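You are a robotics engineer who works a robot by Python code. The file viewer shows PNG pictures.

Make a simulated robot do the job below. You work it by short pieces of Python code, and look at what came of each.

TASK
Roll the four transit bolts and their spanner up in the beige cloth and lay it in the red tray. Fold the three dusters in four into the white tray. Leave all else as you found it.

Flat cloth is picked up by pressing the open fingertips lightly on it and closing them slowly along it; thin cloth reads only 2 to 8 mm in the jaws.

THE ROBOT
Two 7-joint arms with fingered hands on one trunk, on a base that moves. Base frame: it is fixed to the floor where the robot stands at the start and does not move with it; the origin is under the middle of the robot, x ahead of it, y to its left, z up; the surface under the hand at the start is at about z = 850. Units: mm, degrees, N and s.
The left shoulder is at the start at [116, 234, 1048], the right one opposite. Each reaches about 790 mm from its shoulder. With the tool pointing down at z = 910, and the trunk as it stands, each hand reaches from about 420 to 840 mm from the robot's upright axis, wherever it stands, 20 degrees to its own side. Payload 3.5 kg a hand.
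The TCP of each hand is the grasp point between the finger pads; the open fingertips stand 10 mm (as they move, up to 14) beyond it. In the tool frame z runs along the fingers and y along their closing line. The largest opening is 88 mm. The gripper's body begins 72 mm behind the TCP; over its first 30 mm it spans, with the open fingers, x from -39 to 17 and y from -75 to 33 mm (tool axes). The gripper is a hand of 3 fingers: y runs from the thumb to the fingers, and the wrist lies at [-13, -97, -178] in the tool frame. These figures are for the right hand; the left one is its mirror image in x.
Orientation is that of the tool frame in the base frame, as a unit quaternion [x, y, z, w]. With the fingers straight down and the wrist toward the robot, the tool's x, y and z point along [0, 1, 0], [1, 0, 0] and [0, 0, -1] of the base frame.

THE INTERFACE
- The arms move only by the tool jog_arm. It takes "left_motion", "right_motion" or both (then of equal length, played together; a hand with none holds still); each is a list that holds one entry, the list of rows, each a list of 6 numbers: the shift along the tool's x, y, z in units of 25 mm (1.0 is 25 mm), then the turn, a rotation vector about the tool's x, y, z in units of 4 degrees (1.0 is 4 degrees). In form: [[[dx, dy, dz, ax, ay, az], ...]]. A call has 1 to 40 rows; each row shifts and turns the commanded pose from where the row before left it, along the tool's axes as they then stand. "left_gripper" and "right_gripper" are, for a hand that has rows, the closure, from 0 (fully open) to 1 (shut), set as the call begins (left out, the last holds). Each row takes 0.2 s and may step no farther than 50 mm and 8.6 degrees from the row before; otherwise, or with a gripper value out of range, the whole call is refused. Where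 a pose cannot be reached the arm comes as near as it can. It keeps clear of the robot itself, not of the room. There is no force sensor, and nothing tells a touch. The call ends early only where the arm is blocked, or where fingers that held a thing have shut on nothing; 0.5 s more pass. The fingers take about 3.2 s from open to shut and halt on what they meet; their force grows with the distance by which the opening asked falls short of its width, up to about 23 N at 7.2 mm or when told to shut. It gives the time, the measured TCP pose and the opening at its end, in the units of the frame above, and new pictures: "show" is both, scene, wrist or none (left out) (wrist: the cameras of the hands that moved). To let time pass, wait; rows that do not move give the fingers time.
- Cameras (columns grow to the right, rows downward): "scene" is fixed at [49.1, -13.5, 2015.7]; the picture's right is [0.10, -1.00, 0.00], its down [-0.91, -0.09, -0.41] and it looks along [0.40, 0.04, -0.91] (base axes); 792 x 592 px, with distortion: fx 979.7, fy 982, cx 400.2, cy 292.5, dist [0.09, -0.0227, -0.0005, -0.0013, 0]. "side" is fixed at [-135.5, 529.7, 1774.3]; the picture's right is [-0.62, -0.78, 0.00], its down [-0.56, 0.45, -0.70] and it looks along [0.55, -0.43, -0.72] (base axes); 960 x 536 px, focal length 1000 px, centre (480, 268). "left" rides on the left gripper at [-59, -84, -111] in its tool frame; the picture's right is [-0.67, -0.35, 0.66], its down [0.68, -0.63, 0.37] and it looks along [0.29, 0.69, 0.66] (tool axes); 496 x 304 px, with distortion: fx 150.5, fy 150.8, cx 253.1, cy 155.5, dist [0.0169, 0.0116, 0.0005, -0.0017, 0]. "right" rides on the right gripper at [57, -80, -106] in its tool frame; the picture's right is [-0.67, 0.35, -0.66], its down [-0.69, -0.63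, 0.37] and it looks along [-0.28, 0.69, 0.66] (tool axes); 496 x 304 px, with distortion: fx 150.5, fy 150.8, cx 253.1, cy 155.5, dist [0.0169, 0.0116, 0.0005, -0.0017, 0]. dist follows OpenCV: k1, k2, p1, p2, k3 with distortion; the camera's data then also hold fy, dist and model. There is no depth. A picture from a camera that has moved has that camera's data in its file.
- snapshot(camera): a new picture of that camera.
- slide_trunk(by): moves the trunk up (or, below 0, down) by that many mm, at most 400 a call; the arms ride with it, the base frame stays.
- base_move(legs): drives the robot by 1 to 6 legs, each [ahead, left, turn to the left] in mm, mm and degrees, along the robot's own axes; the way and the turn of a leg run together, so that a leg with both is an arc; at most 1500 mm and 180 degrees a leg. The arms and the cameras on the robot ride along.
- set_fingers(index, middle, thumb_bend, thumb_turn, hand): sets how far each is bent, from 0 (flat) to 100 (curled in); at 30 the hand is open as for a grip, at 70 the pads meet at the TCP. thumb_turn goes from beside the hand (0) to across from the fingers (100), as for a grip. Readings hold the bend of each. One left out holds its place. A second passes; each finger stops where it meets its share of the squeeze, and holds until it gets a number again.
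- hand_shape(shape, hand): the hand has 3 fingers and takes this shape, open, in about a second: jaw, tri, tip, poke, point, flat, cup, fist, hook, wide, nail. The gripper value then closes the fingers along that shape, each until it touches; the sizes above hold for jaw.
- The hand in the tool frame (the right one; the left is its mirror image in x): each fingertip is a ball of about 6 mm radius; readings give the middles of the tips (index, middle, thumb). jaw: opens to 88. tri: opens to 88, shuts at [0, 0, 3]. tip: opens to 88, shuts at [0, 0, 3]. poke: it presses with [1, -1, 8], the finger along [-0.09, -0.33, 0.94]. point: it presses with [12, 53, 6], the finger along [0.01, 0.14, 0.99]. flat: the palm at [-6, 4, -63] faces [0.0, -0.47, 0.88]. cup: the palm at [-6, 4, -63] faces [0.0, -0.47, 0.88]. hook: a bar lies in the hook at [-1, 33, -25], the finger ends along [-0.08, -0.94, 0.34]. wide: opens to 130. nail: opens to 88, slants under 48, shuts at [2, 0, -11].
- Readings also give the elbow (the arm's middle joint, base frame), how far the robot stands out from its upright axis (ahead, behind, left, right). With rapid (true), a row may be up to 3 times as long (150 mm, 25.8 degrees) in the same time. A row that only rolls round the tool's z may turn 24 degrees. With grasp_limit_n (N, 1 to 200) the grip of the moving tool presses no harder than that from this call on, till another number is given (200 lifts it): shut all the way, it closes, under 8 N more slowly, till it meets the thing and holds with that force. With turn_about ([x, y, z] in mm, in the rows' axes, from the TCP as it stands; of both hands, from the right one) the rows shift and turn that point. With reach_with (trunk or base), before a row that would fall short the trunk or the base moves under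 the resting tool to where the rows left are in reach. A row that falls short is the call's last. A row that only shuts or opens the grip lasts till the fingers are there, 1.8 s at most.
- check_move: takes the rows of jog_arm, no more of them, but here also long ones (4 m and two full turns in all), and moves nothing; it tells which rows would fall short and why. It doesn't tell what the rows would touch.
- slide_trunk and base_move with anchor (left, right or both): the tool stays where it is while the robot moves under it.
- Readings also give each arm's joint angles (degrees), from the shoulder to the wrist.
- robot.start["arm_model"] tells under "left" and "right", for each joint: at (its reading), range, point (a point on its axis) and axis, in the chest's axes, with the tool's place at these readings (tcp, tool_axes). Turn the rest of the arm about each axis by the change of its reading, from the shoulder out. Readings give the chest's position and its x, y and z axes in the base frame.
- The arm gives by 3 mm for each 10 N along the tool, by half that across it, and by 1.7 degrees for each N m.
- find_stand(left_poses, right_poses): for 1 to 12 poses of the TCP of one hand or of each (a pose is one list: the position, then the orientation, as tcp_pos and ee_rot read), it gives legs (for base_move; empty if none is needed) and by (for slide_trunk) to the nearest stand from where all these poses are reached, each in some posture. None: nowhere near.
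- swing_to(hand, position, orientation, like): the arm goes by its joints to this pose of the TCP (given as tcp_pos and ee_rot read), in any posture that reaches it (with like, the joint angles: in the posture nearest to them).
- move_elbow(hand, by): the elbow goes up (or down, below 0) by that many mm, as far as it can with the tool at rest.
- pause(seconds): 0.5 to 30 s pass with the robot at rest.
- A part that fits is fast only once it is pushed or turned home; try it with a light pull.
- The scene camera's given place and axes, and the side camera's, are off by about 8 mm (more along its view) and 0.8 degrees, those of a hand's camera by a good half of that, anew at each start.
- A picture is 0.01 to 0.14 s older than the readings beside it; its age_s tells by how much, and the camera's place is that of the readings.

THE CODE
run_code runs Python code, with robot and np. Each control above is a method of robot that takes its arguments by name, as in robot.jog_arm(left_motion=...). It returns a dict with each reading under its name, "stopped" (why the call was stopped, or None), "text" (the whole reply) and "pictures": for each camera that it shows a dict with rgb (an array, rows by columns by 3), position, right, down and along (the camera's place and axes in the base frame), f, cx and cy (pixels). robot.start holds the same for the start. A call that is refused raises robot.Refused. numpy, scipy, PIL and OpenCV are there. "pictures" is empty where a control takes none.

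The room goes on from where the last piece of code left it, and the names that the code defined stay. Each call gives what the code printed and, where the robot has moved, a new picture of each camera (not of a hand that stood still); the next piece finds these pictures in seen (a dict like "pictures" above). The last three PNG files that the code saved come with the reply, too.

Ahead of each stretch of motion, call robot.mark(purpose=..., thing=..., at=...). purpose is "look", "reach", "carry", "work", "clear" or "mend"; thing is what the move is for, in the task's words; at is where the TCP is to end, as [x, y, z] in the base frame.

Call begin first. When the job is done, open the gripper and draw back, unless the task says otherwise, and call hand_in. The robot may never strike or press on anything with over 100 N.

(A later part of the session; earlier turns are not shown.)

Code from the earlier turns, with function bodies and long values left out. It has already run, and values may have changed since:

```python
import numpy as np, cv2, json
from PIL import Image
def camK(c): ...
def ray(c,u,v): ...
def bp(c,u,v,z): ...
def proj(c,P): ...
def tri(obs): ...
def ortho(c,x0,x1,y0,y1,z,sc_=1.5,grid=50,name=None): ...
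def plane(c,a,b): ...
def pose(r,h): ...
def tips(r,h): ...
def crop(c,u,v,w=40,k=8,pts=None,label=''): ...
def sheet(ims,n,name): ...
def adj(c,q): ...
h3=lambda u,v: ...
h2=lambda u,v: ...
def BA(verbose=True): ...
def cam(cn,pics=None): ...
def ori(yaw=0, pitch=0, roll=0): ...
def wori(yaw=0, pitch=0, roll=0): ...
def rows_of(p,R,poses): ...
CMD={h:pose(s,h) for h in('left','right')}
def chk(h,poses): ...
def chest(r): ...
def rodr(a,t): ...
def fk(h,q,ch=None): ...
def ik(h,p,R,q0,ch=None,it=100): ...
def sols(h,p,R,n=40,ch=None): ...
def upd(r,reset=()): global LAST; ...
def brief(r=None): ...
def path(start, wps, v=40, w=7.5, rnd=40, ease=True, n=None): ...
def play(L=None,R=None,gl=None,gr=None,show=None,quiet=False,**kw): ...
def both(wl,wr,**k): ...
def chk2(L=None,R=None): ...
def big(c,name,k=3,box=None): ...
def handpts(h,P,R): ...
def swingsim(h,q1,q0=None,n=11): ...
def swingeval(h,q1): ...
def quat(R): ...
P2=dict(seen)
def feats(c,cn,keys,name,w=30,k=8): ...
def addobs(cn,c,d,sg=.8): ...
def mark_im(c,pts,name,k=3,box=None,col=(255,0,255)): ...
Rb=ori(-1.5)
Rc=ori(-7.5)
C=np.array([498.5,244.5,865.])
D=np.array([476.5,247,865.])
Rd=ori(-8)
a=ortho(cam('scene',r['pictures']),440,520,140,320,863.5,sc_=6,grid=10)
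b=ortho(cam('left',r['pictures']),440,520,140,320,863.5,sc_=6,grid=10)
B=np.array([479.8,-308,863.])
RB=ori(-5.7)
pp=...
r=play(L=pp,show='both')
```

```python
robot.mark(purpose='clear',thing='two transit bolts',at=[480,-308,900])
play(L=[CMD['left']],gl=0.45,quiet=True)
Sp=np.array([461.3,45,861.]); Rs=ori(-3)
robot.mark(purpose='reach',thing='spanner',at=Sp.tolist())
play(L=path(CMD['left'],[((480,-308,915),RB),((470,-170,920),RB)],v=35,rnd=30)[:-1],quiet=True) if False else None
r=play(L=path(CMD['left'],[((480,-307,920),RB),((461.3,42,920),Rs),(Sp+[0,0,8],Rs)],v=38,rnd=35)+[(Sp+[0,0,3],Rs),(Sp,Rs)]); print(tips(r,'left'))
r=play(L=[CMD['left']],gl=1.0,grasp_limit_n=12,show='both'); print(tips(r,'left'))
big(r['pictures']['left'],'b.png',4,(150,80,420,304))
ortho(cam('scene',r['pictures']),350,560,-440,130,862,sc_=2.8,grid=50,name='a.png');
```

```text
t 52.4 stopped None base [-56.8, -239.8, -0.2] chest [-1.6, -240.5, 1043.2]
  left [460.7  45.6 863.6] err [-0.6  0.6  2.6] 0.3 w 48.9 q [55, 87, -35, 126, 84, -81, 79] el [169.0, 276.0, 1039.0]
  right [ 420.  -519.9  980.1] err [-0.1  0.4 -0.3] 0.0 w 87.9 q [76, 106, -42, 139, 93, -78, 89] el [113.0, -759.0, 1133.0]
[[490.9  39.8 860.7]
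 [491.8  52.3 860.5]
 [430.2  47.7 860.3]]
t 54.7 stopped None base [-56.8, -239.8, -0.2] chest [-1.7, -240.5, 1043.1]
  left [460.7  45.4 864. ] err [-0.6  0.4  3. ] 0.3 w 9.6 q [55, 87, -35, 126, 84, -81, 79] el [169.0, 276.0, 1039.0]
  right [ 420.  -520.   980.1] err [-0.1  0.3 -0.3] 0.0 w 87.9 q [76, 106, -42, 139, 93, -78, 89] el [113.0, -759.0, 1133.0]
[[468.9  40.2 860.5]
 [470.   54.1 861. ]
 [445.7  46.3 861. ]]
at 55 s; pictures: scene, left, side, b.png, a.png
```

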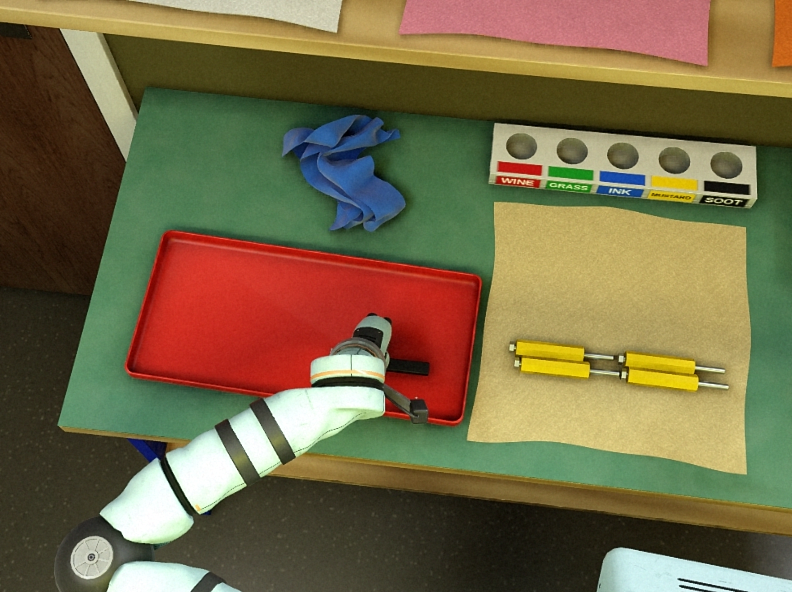

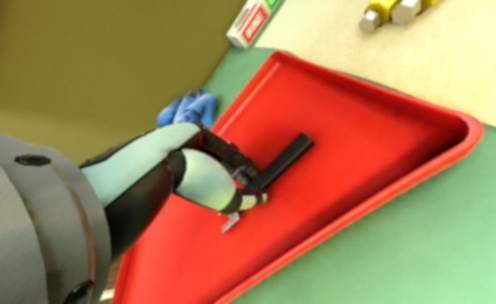

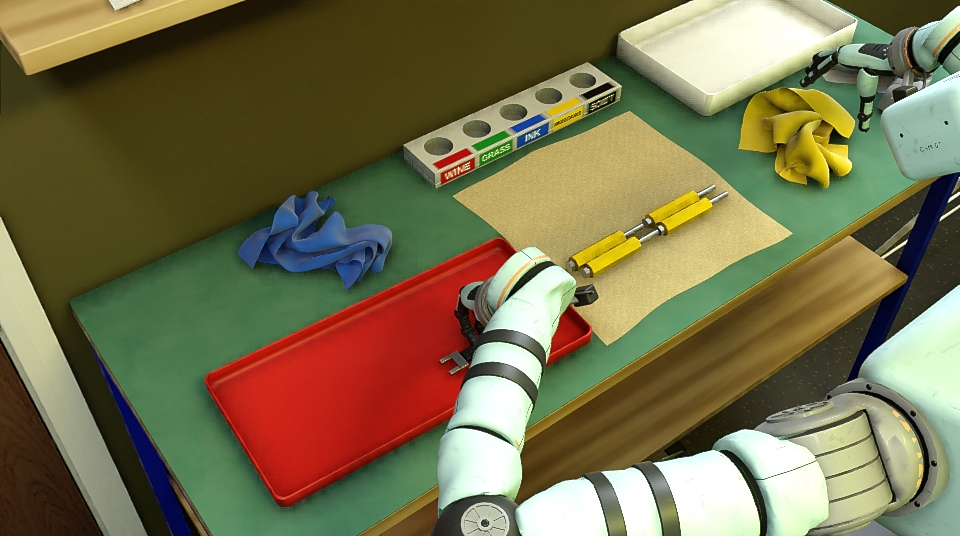

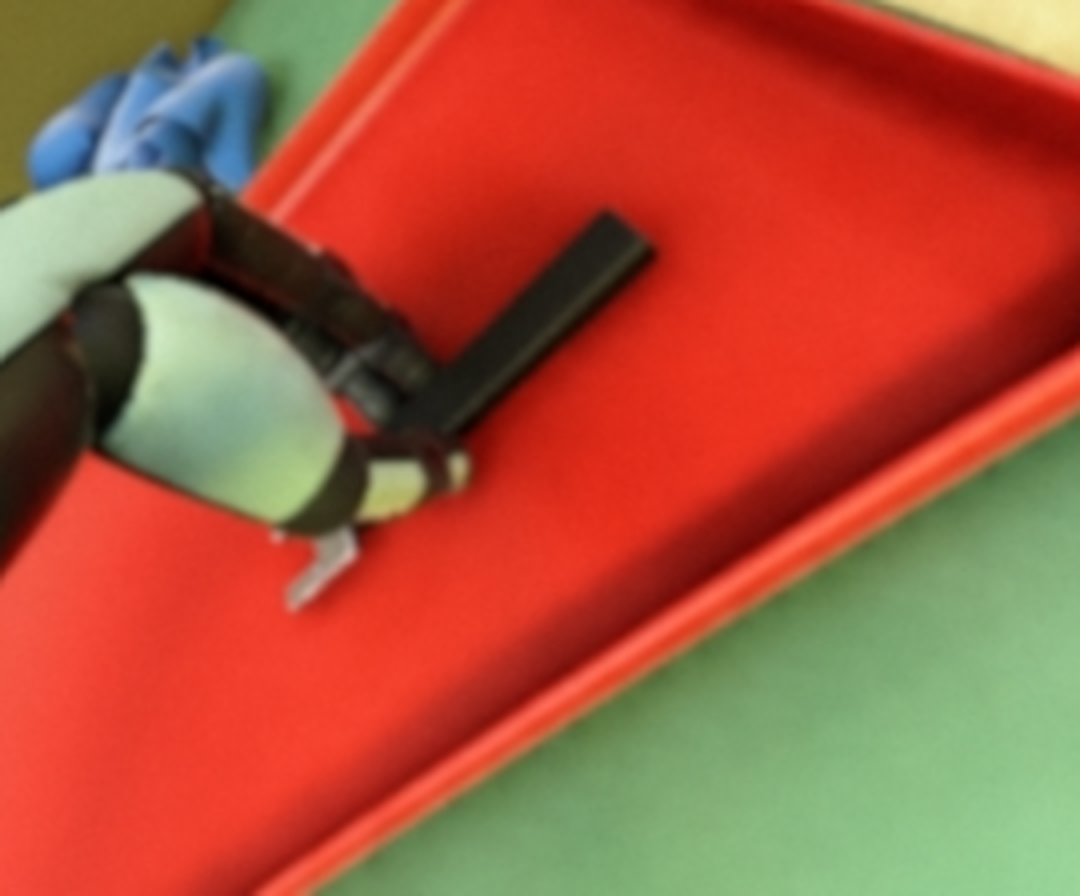

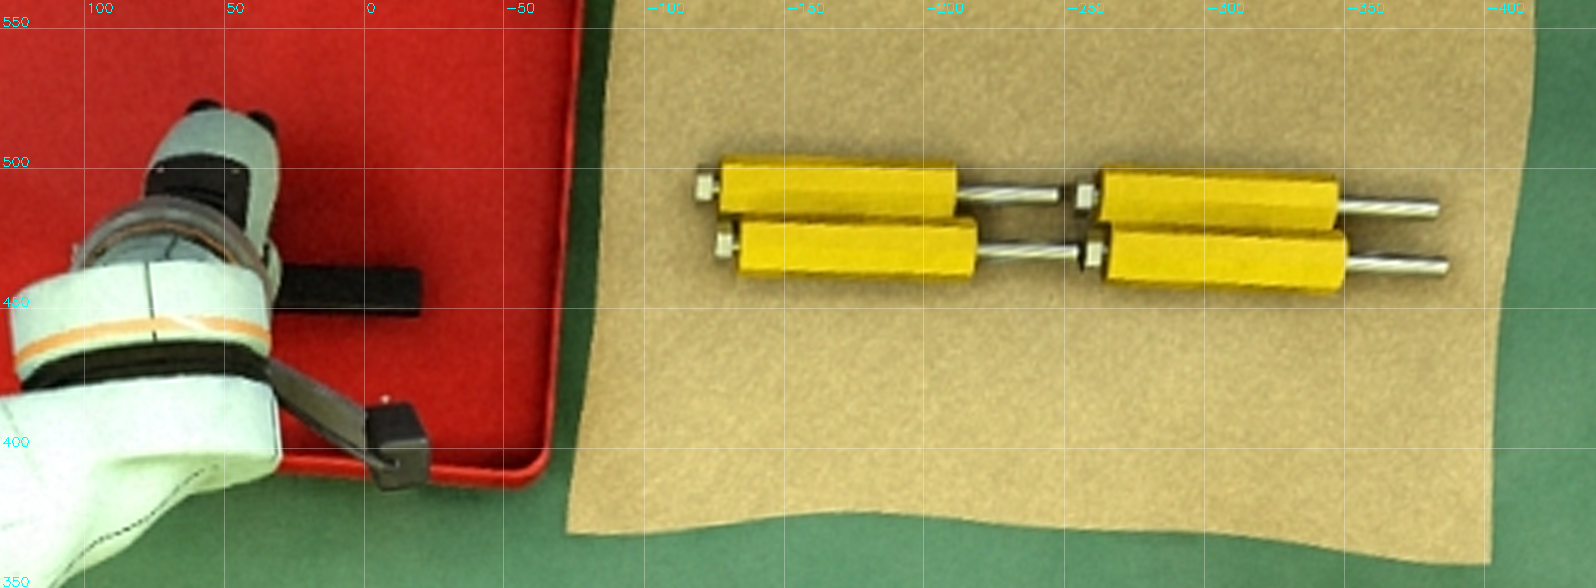

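```python
E=np.array([484.2,-236,880.5]); RE=ori(-3.2)
robot.mark(purpose='carry',thing='spanner onto the bolts',at=E.tolist())
pp=[(Sp+[0,0,6],Rs),(Sp+[0,0,14],Rs)]
pp+=path(pp[-1],[((462,43,925),Rs),((484,-234,925),RE),(E+[0,0,10],RE)],v=32,rnd=30)+[(E+[0,0,4],RE),(E,RE)]
r=play(L=pp,show='both'); print(tips(r,'left'))
big(r['pictures']['left'],'b.png',4,(150,80,420,304))
```

```text
t 58.4 stopped None base [-56.8, -239.8, -0.2] chest [-1.1, -241.5, 1043.9]
  left [ 482.8 -236.4  882.6] err [-1.4 -0.4  2.1] 0.1 w 8.3 q [93, 38, -62, 109, 88, -117, 120] el [350.0, 65.0, 1020.0]
  right [ 420.2 -520.9  979.7] err [ 0.1 -0.6 -0.7] 0.0 w 87.9 q [76, 106, -42, 139, 93, -78, 89] el [113.0, -759.0, 1134.0]
[[ 491.  -241.5  879.1]
 [ 492.  -228.3  879.8]
 [ 467.8 -235.6  879.6]]
at 58 s; pictures: scene, left, side, b.png
```

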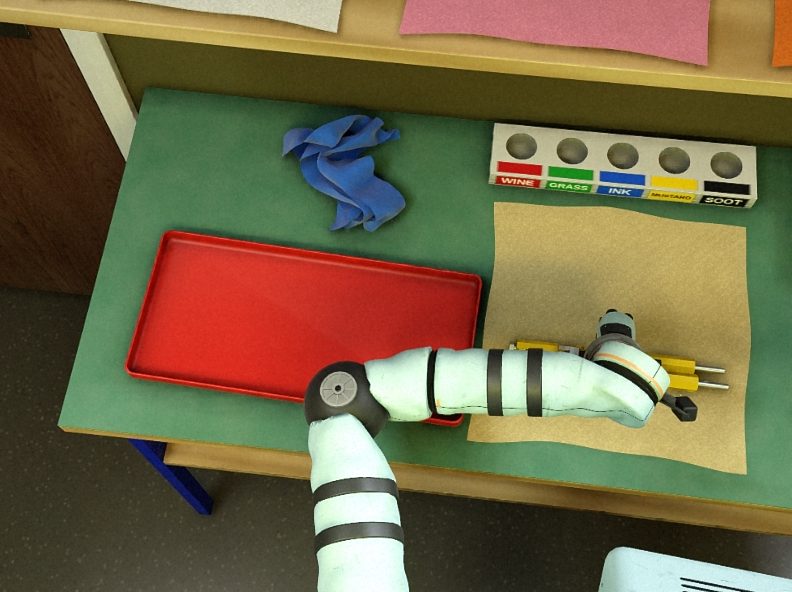

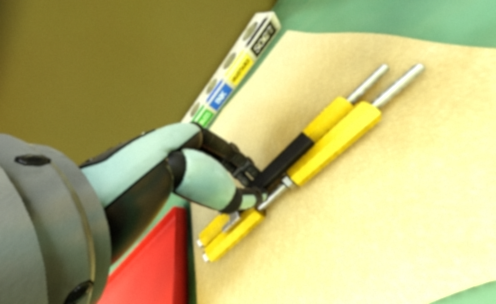

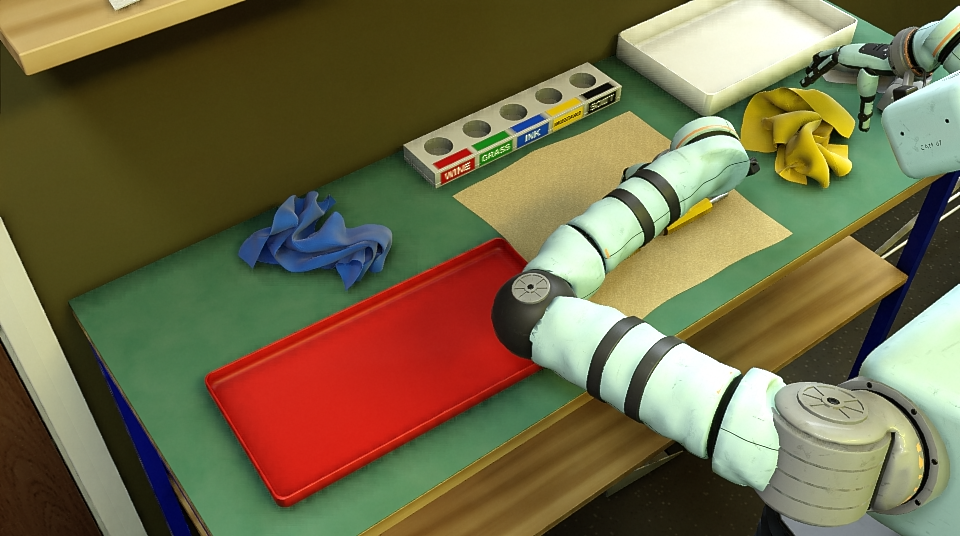

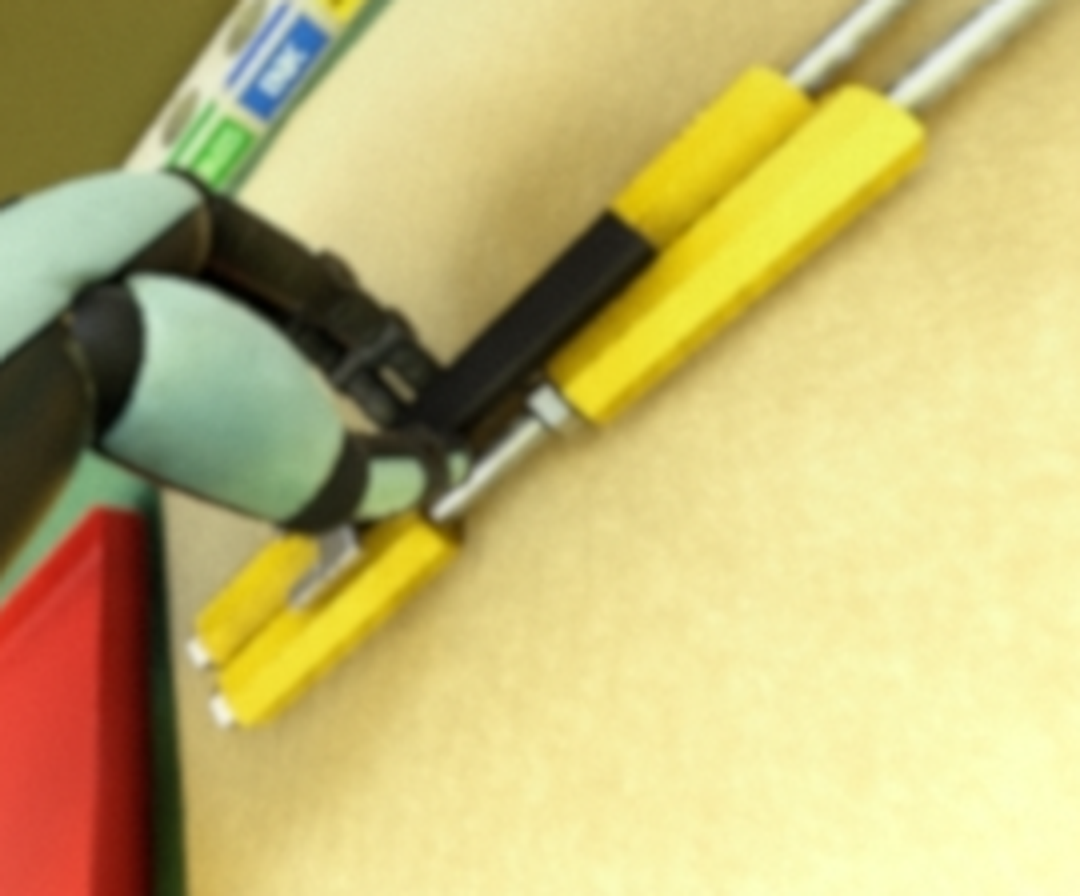

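```python
robot.mark(purpose='clear',thing='spanner',at=[484,-236,915])
play(L=[CMD['left']],gl=0.72,quiet=True)
robot.mark(purpose='reach',thing='near edge of the beige cloth',at=[402,-143,859])
Ry=ori(-2)
L,R=both([((483,-235,925),RE),((402,-143,915),Ry),((402,-143,880),Ry)],[((398,-400,950),Ry),((393,-343,915),Ry),((393,-343,880),Ry)],v=30,rnd=30)
print(chk2(L,R))
```

```text
every row is in reach
at 60 s; pictures: scene, left, side
```

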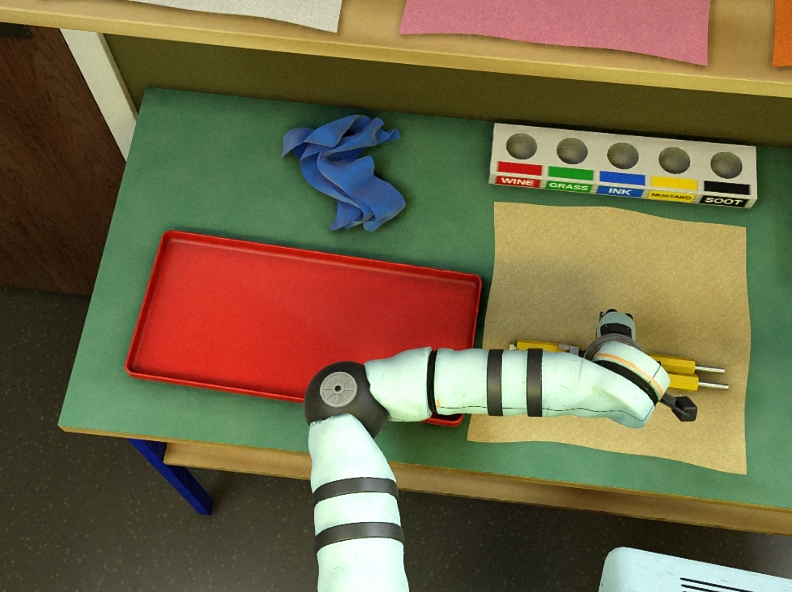

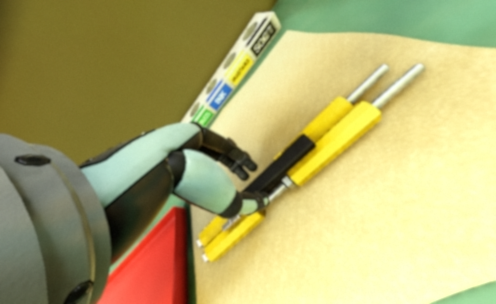

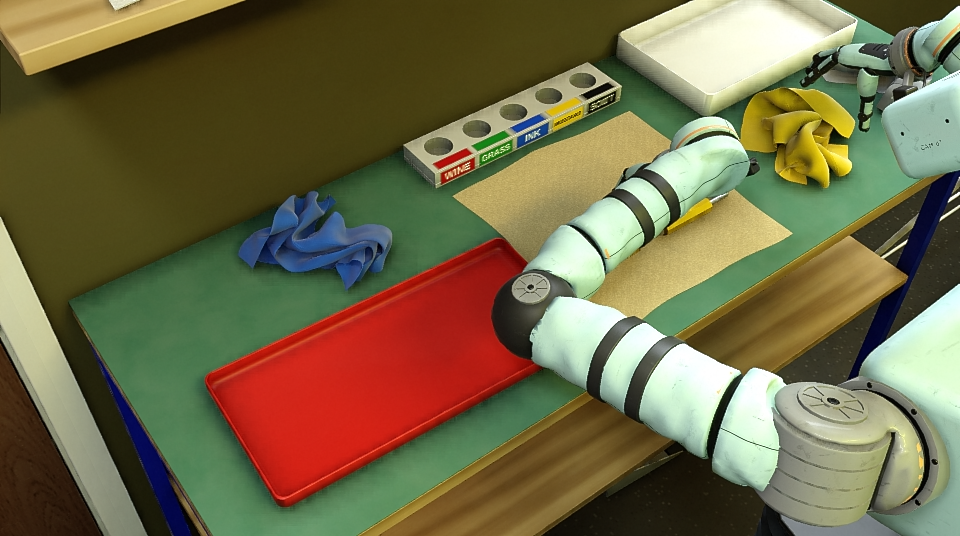

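```python
r=play(L,R,gl=0.63,gr=0.63,show='both'); print(tips(r,'left'),tips(r,'right'),r['left_fingertips'],r['right_fingertips'])
def tipshadow(r,h,z):
    T=tips(r,h); T2=T.copy(); T2[:,2]=z; return np.vstack([T,T2])
a=mark_im(cam('left',r['pictures']),tipshadow(r,'left',851.5),None,3); b=mark_im(cam('right',r['pictures']),tipshadow(r,'right',851.5),None,3)
Image.fromarray(np.vstack([a,b])).save('a.png')
a=ortho(cam('left',r['pictures']),340,520,-440,-50,851.5,sc_=3.5,grid=20); b=ortho(cam('right',r['pictures']),340,520,-440,-50,851.5,sc_=3.5,grid=20); c=ortho(cam('scene',P2),340,440,-440,-50,851.5,sc_=3.5,grid=20)
Image.fromarray(np.vstack([a,b,c])).save('b.png')
```

```text
t 62.7 stopped None base [-56.8, -239.8, -0.2] chest [-0.7, -240.5, 1043.4]
  left [ 401.4 -144.1  881.1] err [-0.6 -1.1  1.1] 0.4 w 32.0 q [89, 57, -62, 136, 96, -120, 133] el [312.0, 158.0, 1039.0]
  right [ 392.7 -342.5  879.9] err [-0.3  0.5 -0.1] 0.1 w 29.9 q [95, 59, -68, 138, 97, -120, 141] el [312.0, -638.0, 1062.0]
[[ 423.6 -149.2  876.9]
 [ 424.2 -136.3  878.2]
 [ 378.6 -142.4  879.2]] [[ 414.5 -338.5  876.1]
 [ 414.5 -352.1  875.7]
 [ 369.6 -341.1  876.7]] [[-4.2, 22.4, 4.1], [8.7, 22.5, 2.8], [0.8, -22.8, 2.0]] [[4.7, 21.7, 3.8], [-8.9, 22.1, 4.2], [0.6, -23.1, 3.2]]
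at 63 s; pictures: scene, right, left, side, a.png, b.png
```

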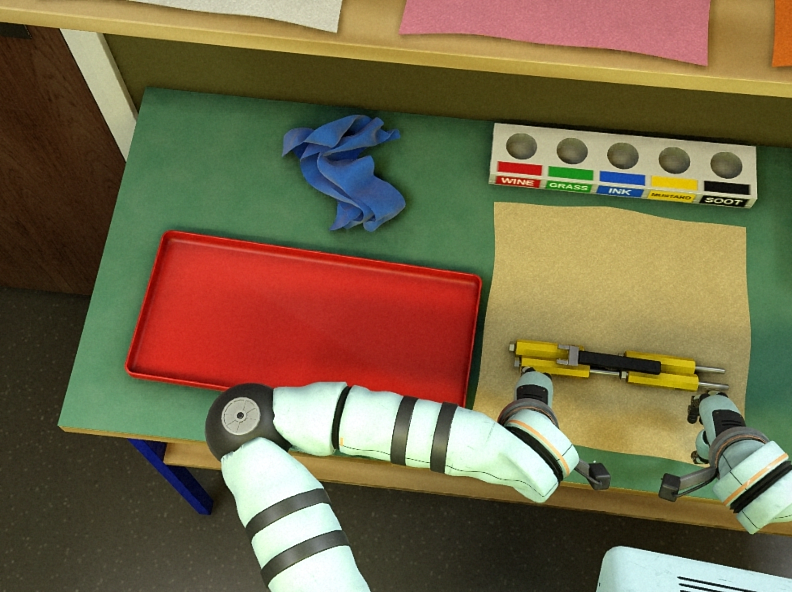

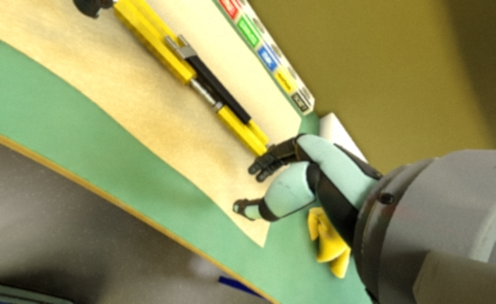

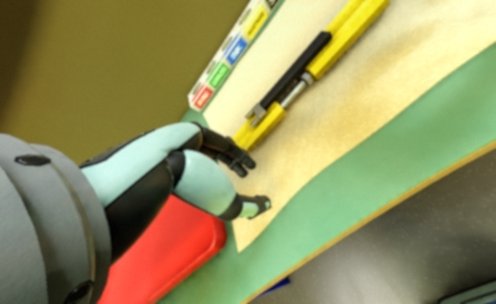

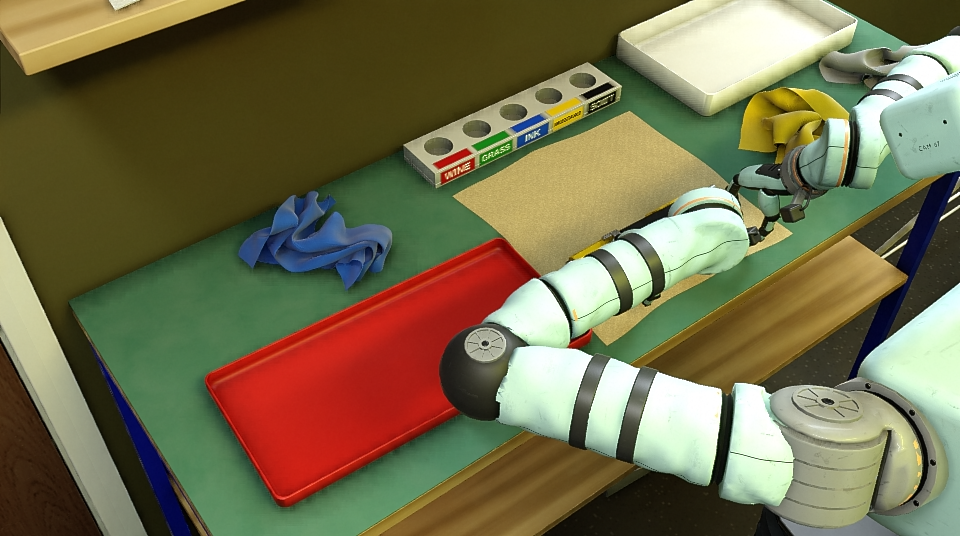

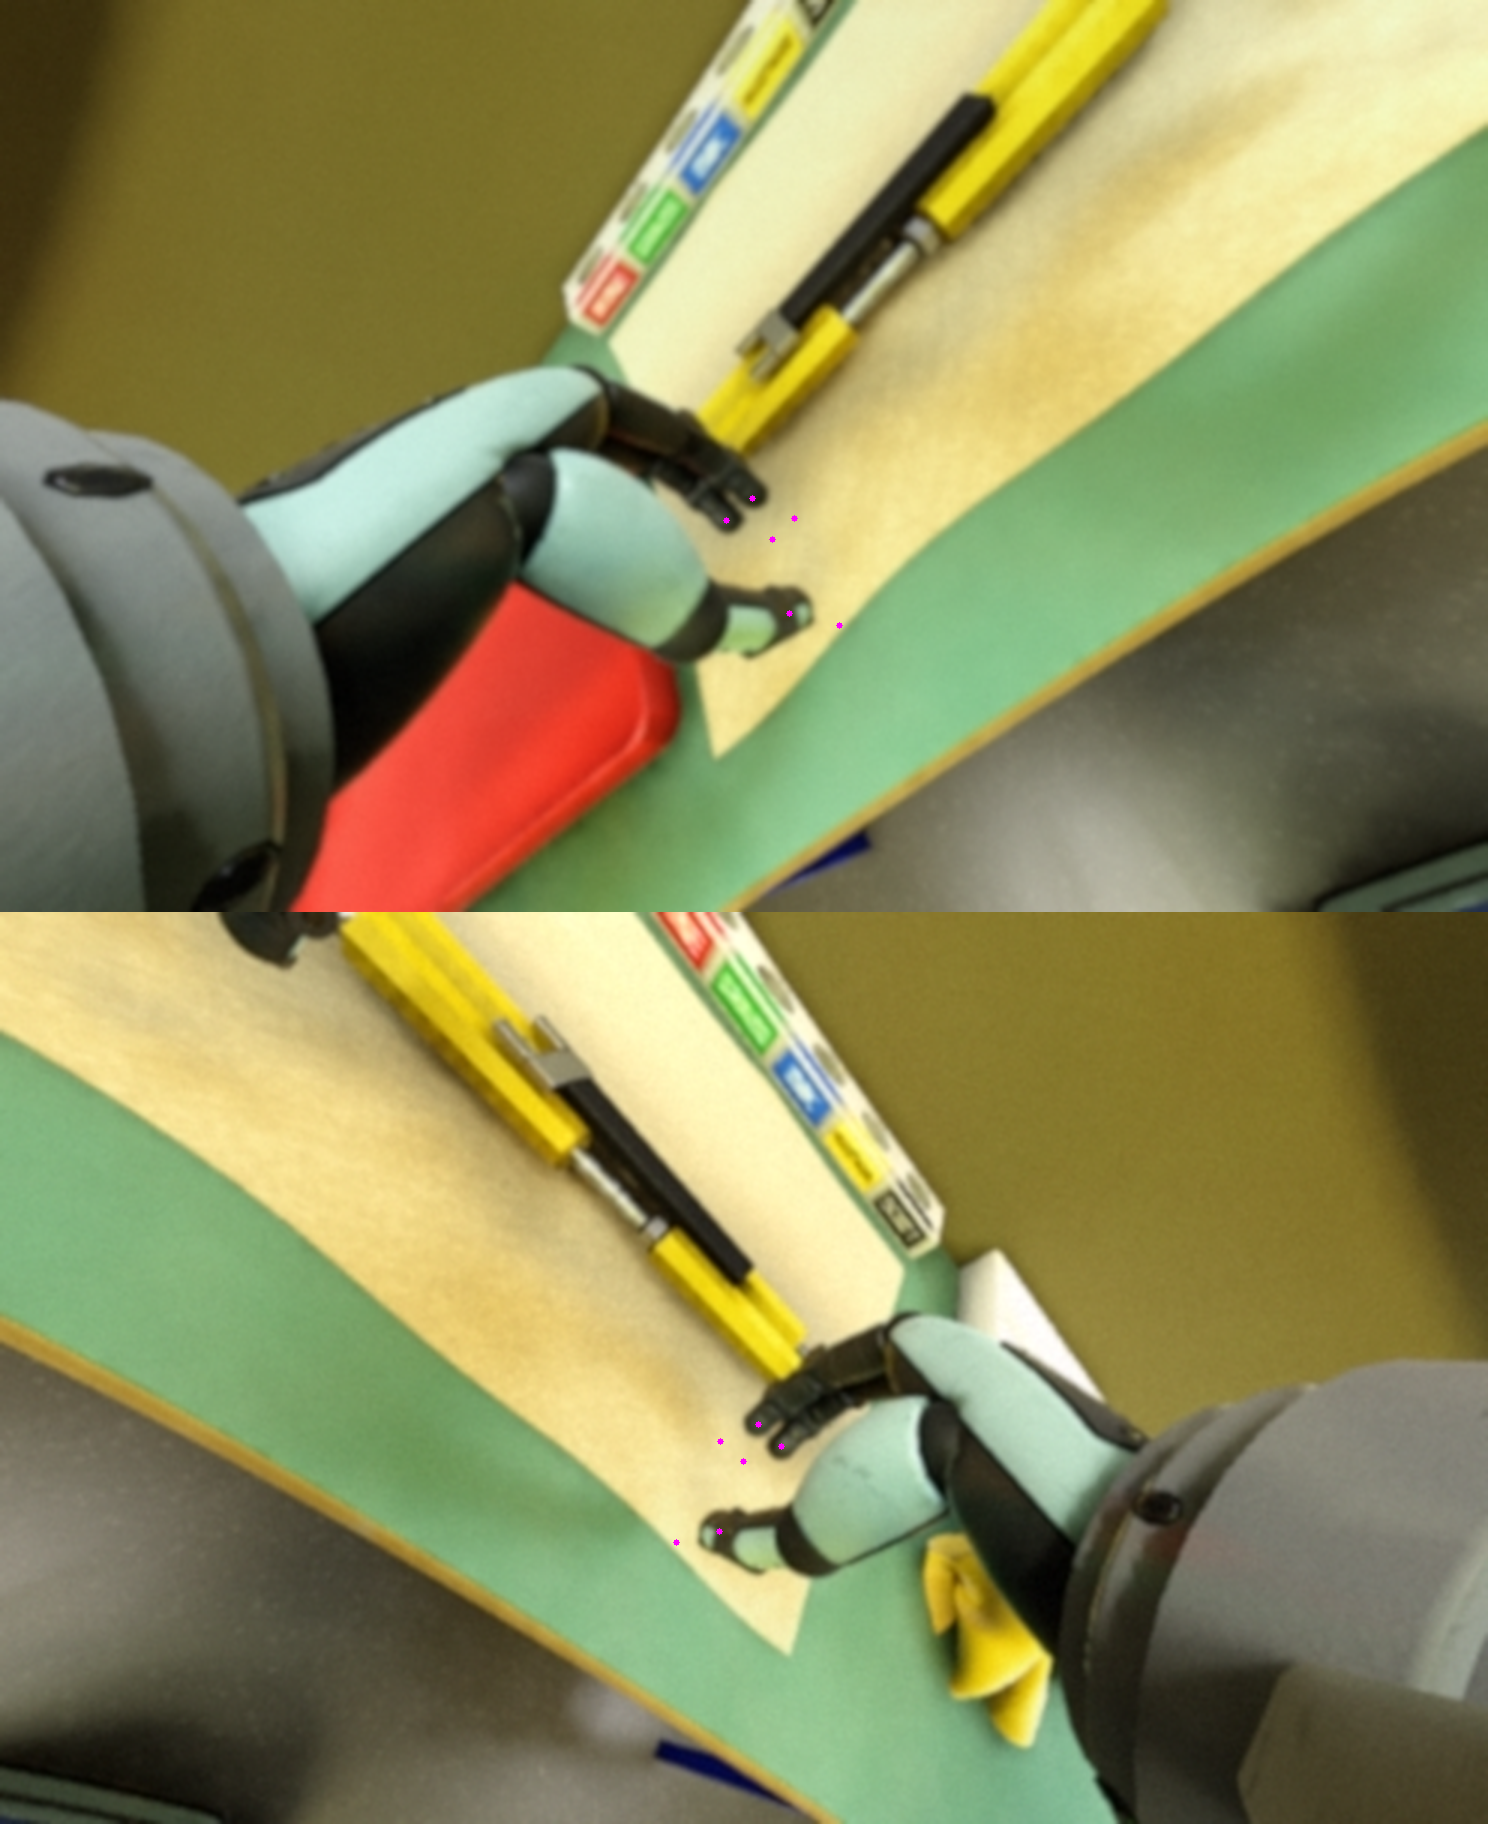

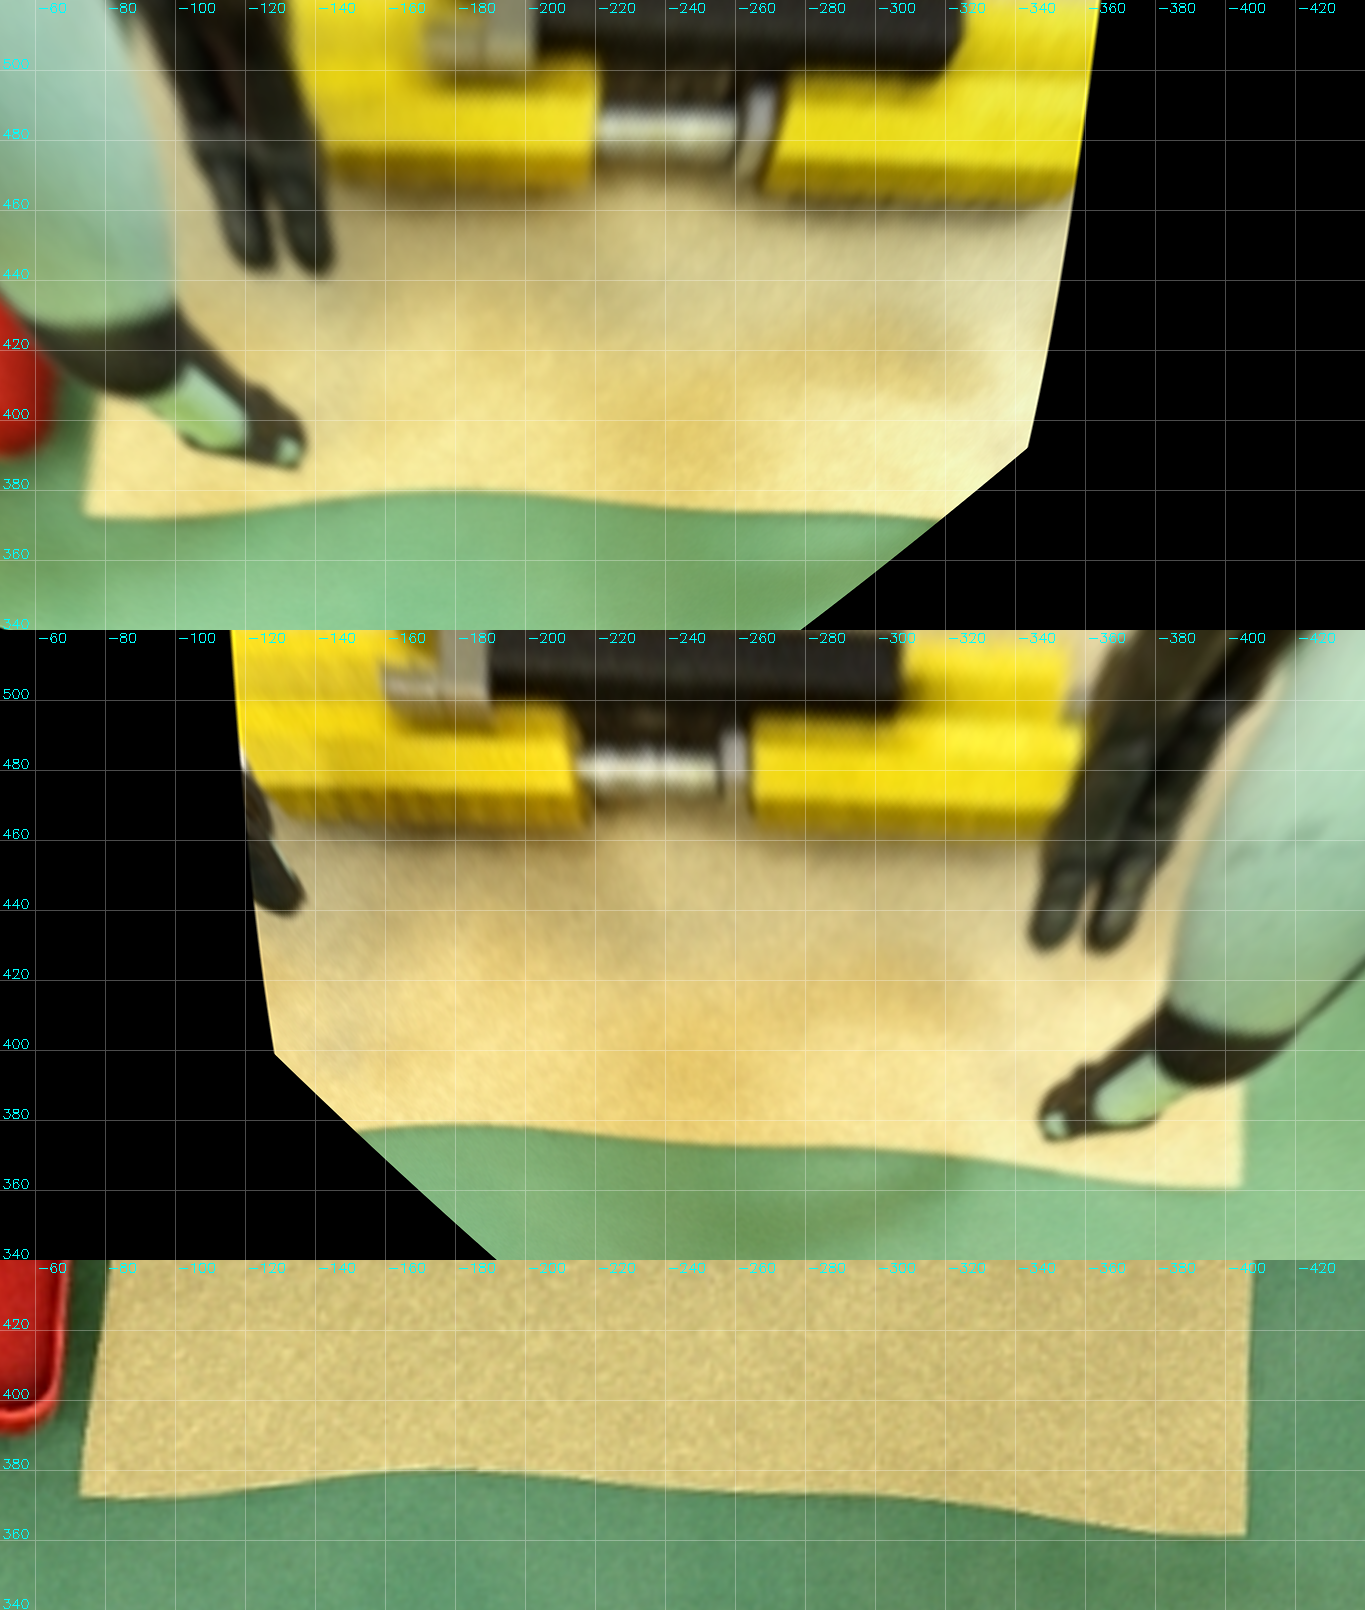

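```python
pl=np.array([404.5,-142.5,857.5]); pr=np.array([394.2,-343,859.3])
L,R=both([(pl+[0,0,4],Ry),(pl,Ry)],[(pr+[0,0,4],Ry),(pr,Ry)],v=8,rnd=0)
r=play(L,R); print(tips(r,'left'),tips(r,'right'))
robot.mark(purpose='work',thing='pinch the near edge of the beige cloth',at=(pl+[13,0,0]).tolist())
ex=Ry[:,1]
L=[(pl+ex*13*t,Ry) for t in (.2,.4,.6,.8,1,1,1)]; R=[(pr+ex*13*t,Ry) for t in (.2,.4,.6,.8,1,1,1)]
r=play(L,R,gl=1,gr=1,grasp_limit_n=200,show='both'); print(tips(r,'left'),tips(r,'right'))
def hands(r=None,name='a.png',k=4):
    p=(r or {}).get('pictures') or seen
    ims=[]
    if 'left' in p: ims.append(mark_im(p['left'],None,None,k,(170,90,390,290)))
    if 'right' in p: ims.append(mark_im(p['right'],None,None,k,(110,90,330,290)))
    Image.fromarray(np.hstack(ims)).save(name)
hands(r)
```

```text
t 64.1 stopped None base [-56.8, -239.8, -0.2] chest [-1.5, -240.6, 1043.2]
  left [ 403.4 -143.2  860.3] err [-1.1 -0.7  2.8] 0.2 w 32.0 q [86, 57, -63, 136, 90, -119, 132] el [310.0, 160.0, 1021.0]
  right [ 394.2 -342.7  860.6] err [0.  0.3 1.3] 0.2 w 30.7 q [91, 58, -68, 138, 93, -120, 140] el [312.0, -638.0, 1042.0]
[[ 425.6 -148.2  856.2]
 [ 426.2 -135.3  857.5]
 [ 380.6 -141.6  858.3]] [[ 416.1 -338.7  856.9]
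 [ 415.2 -352.9  857.9]
 [ 371.1 -341.3  857.3]]
t 66.0 stopped None base [-56.8, -239.8, -0.2] chest [-0.8, -240.5, 1042.7]
  left [ 416.5 -144.   859.2] err [-1.  -1.   1.7] 0.3 w 0.8 q [86, 56, -62, 133, 89, -117, 128] el [310.0, 158.0, 1018.0]
  right [ 407.1 -343.   859.2] err [-0.1  0.5 -0.1] 0.1 w 3.6 q [90, 58, -67, 135, 91, -118, 137] el [312.0, -639.0, 1037.0]
[[ 411.4 -149.6  858.4]
 [ 415.  -134.7  858. ]
 [ 407.7 -143.8  858.5]] [[ 401.7 -339.7  859.3]
 [ 406.2 -351.8  858.8]
 [ 396.5 -342.9  858. ]]
at 66 s; pictures: scene, right, left, side, a.png
```

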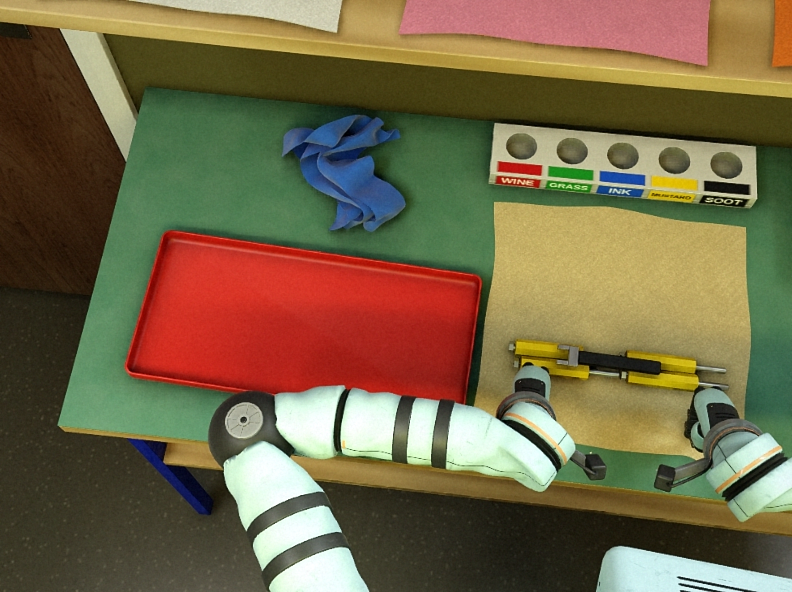

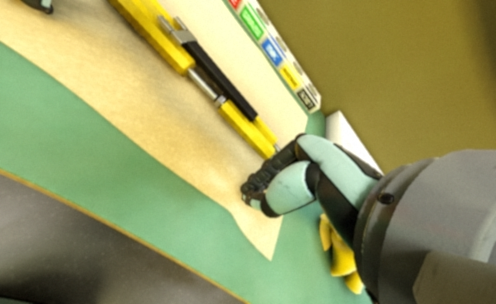

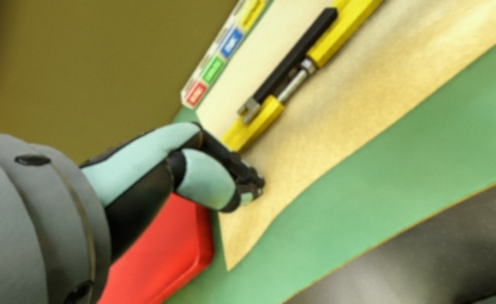

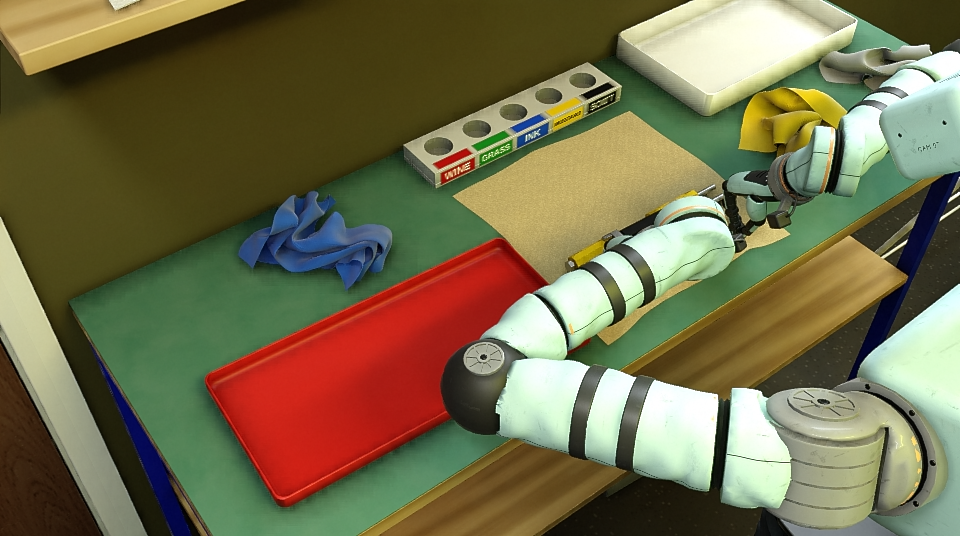

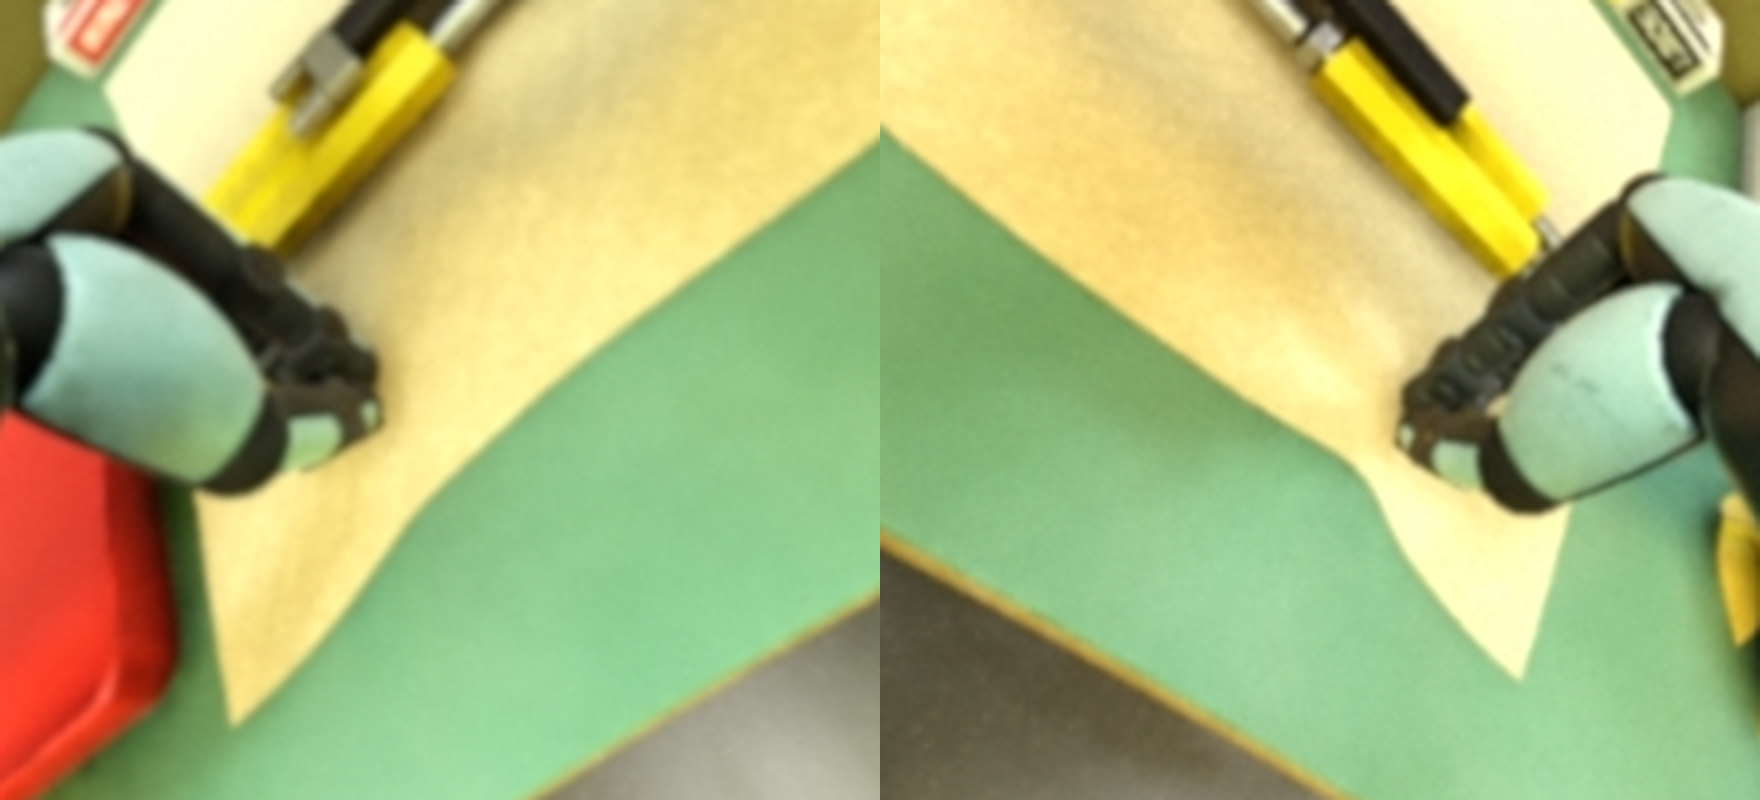

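```python
print(r['left_fingertips'],r['left_bend'],r['right_fingertips'],r['right_bend'])
a=ortho(cam('left'),340,470,-440,-50,851.5,sc_=3.5,grid=20); b=ortho(cam('right'),340,470,-440,-50,851.5,sc_=3.5,grid=20); c=ortho(cam('scene'),340,470,-440,-50,851.5,sc_=3.5,grid=20)
Image.fromarray(np.vstack([a,b,c])).save('b.png')
big(seen['side'],'a.png',8,(690,160,830,280))
```

```text
[[-5.8, -4.9, 0.8], [9.2, -1.9, 1.2], [-0.1, -8.8, 0.7]] [72.0, 73.0, 64.0, 100.0] [[3.1, -5.5, -0.1], [-8.8, -0.6, 0.4], [-0.3, -10.6, 1.2]] [73.0, 73.0, 62.0, 100.0]
at 66 s; pictures: b.png, a.png
```

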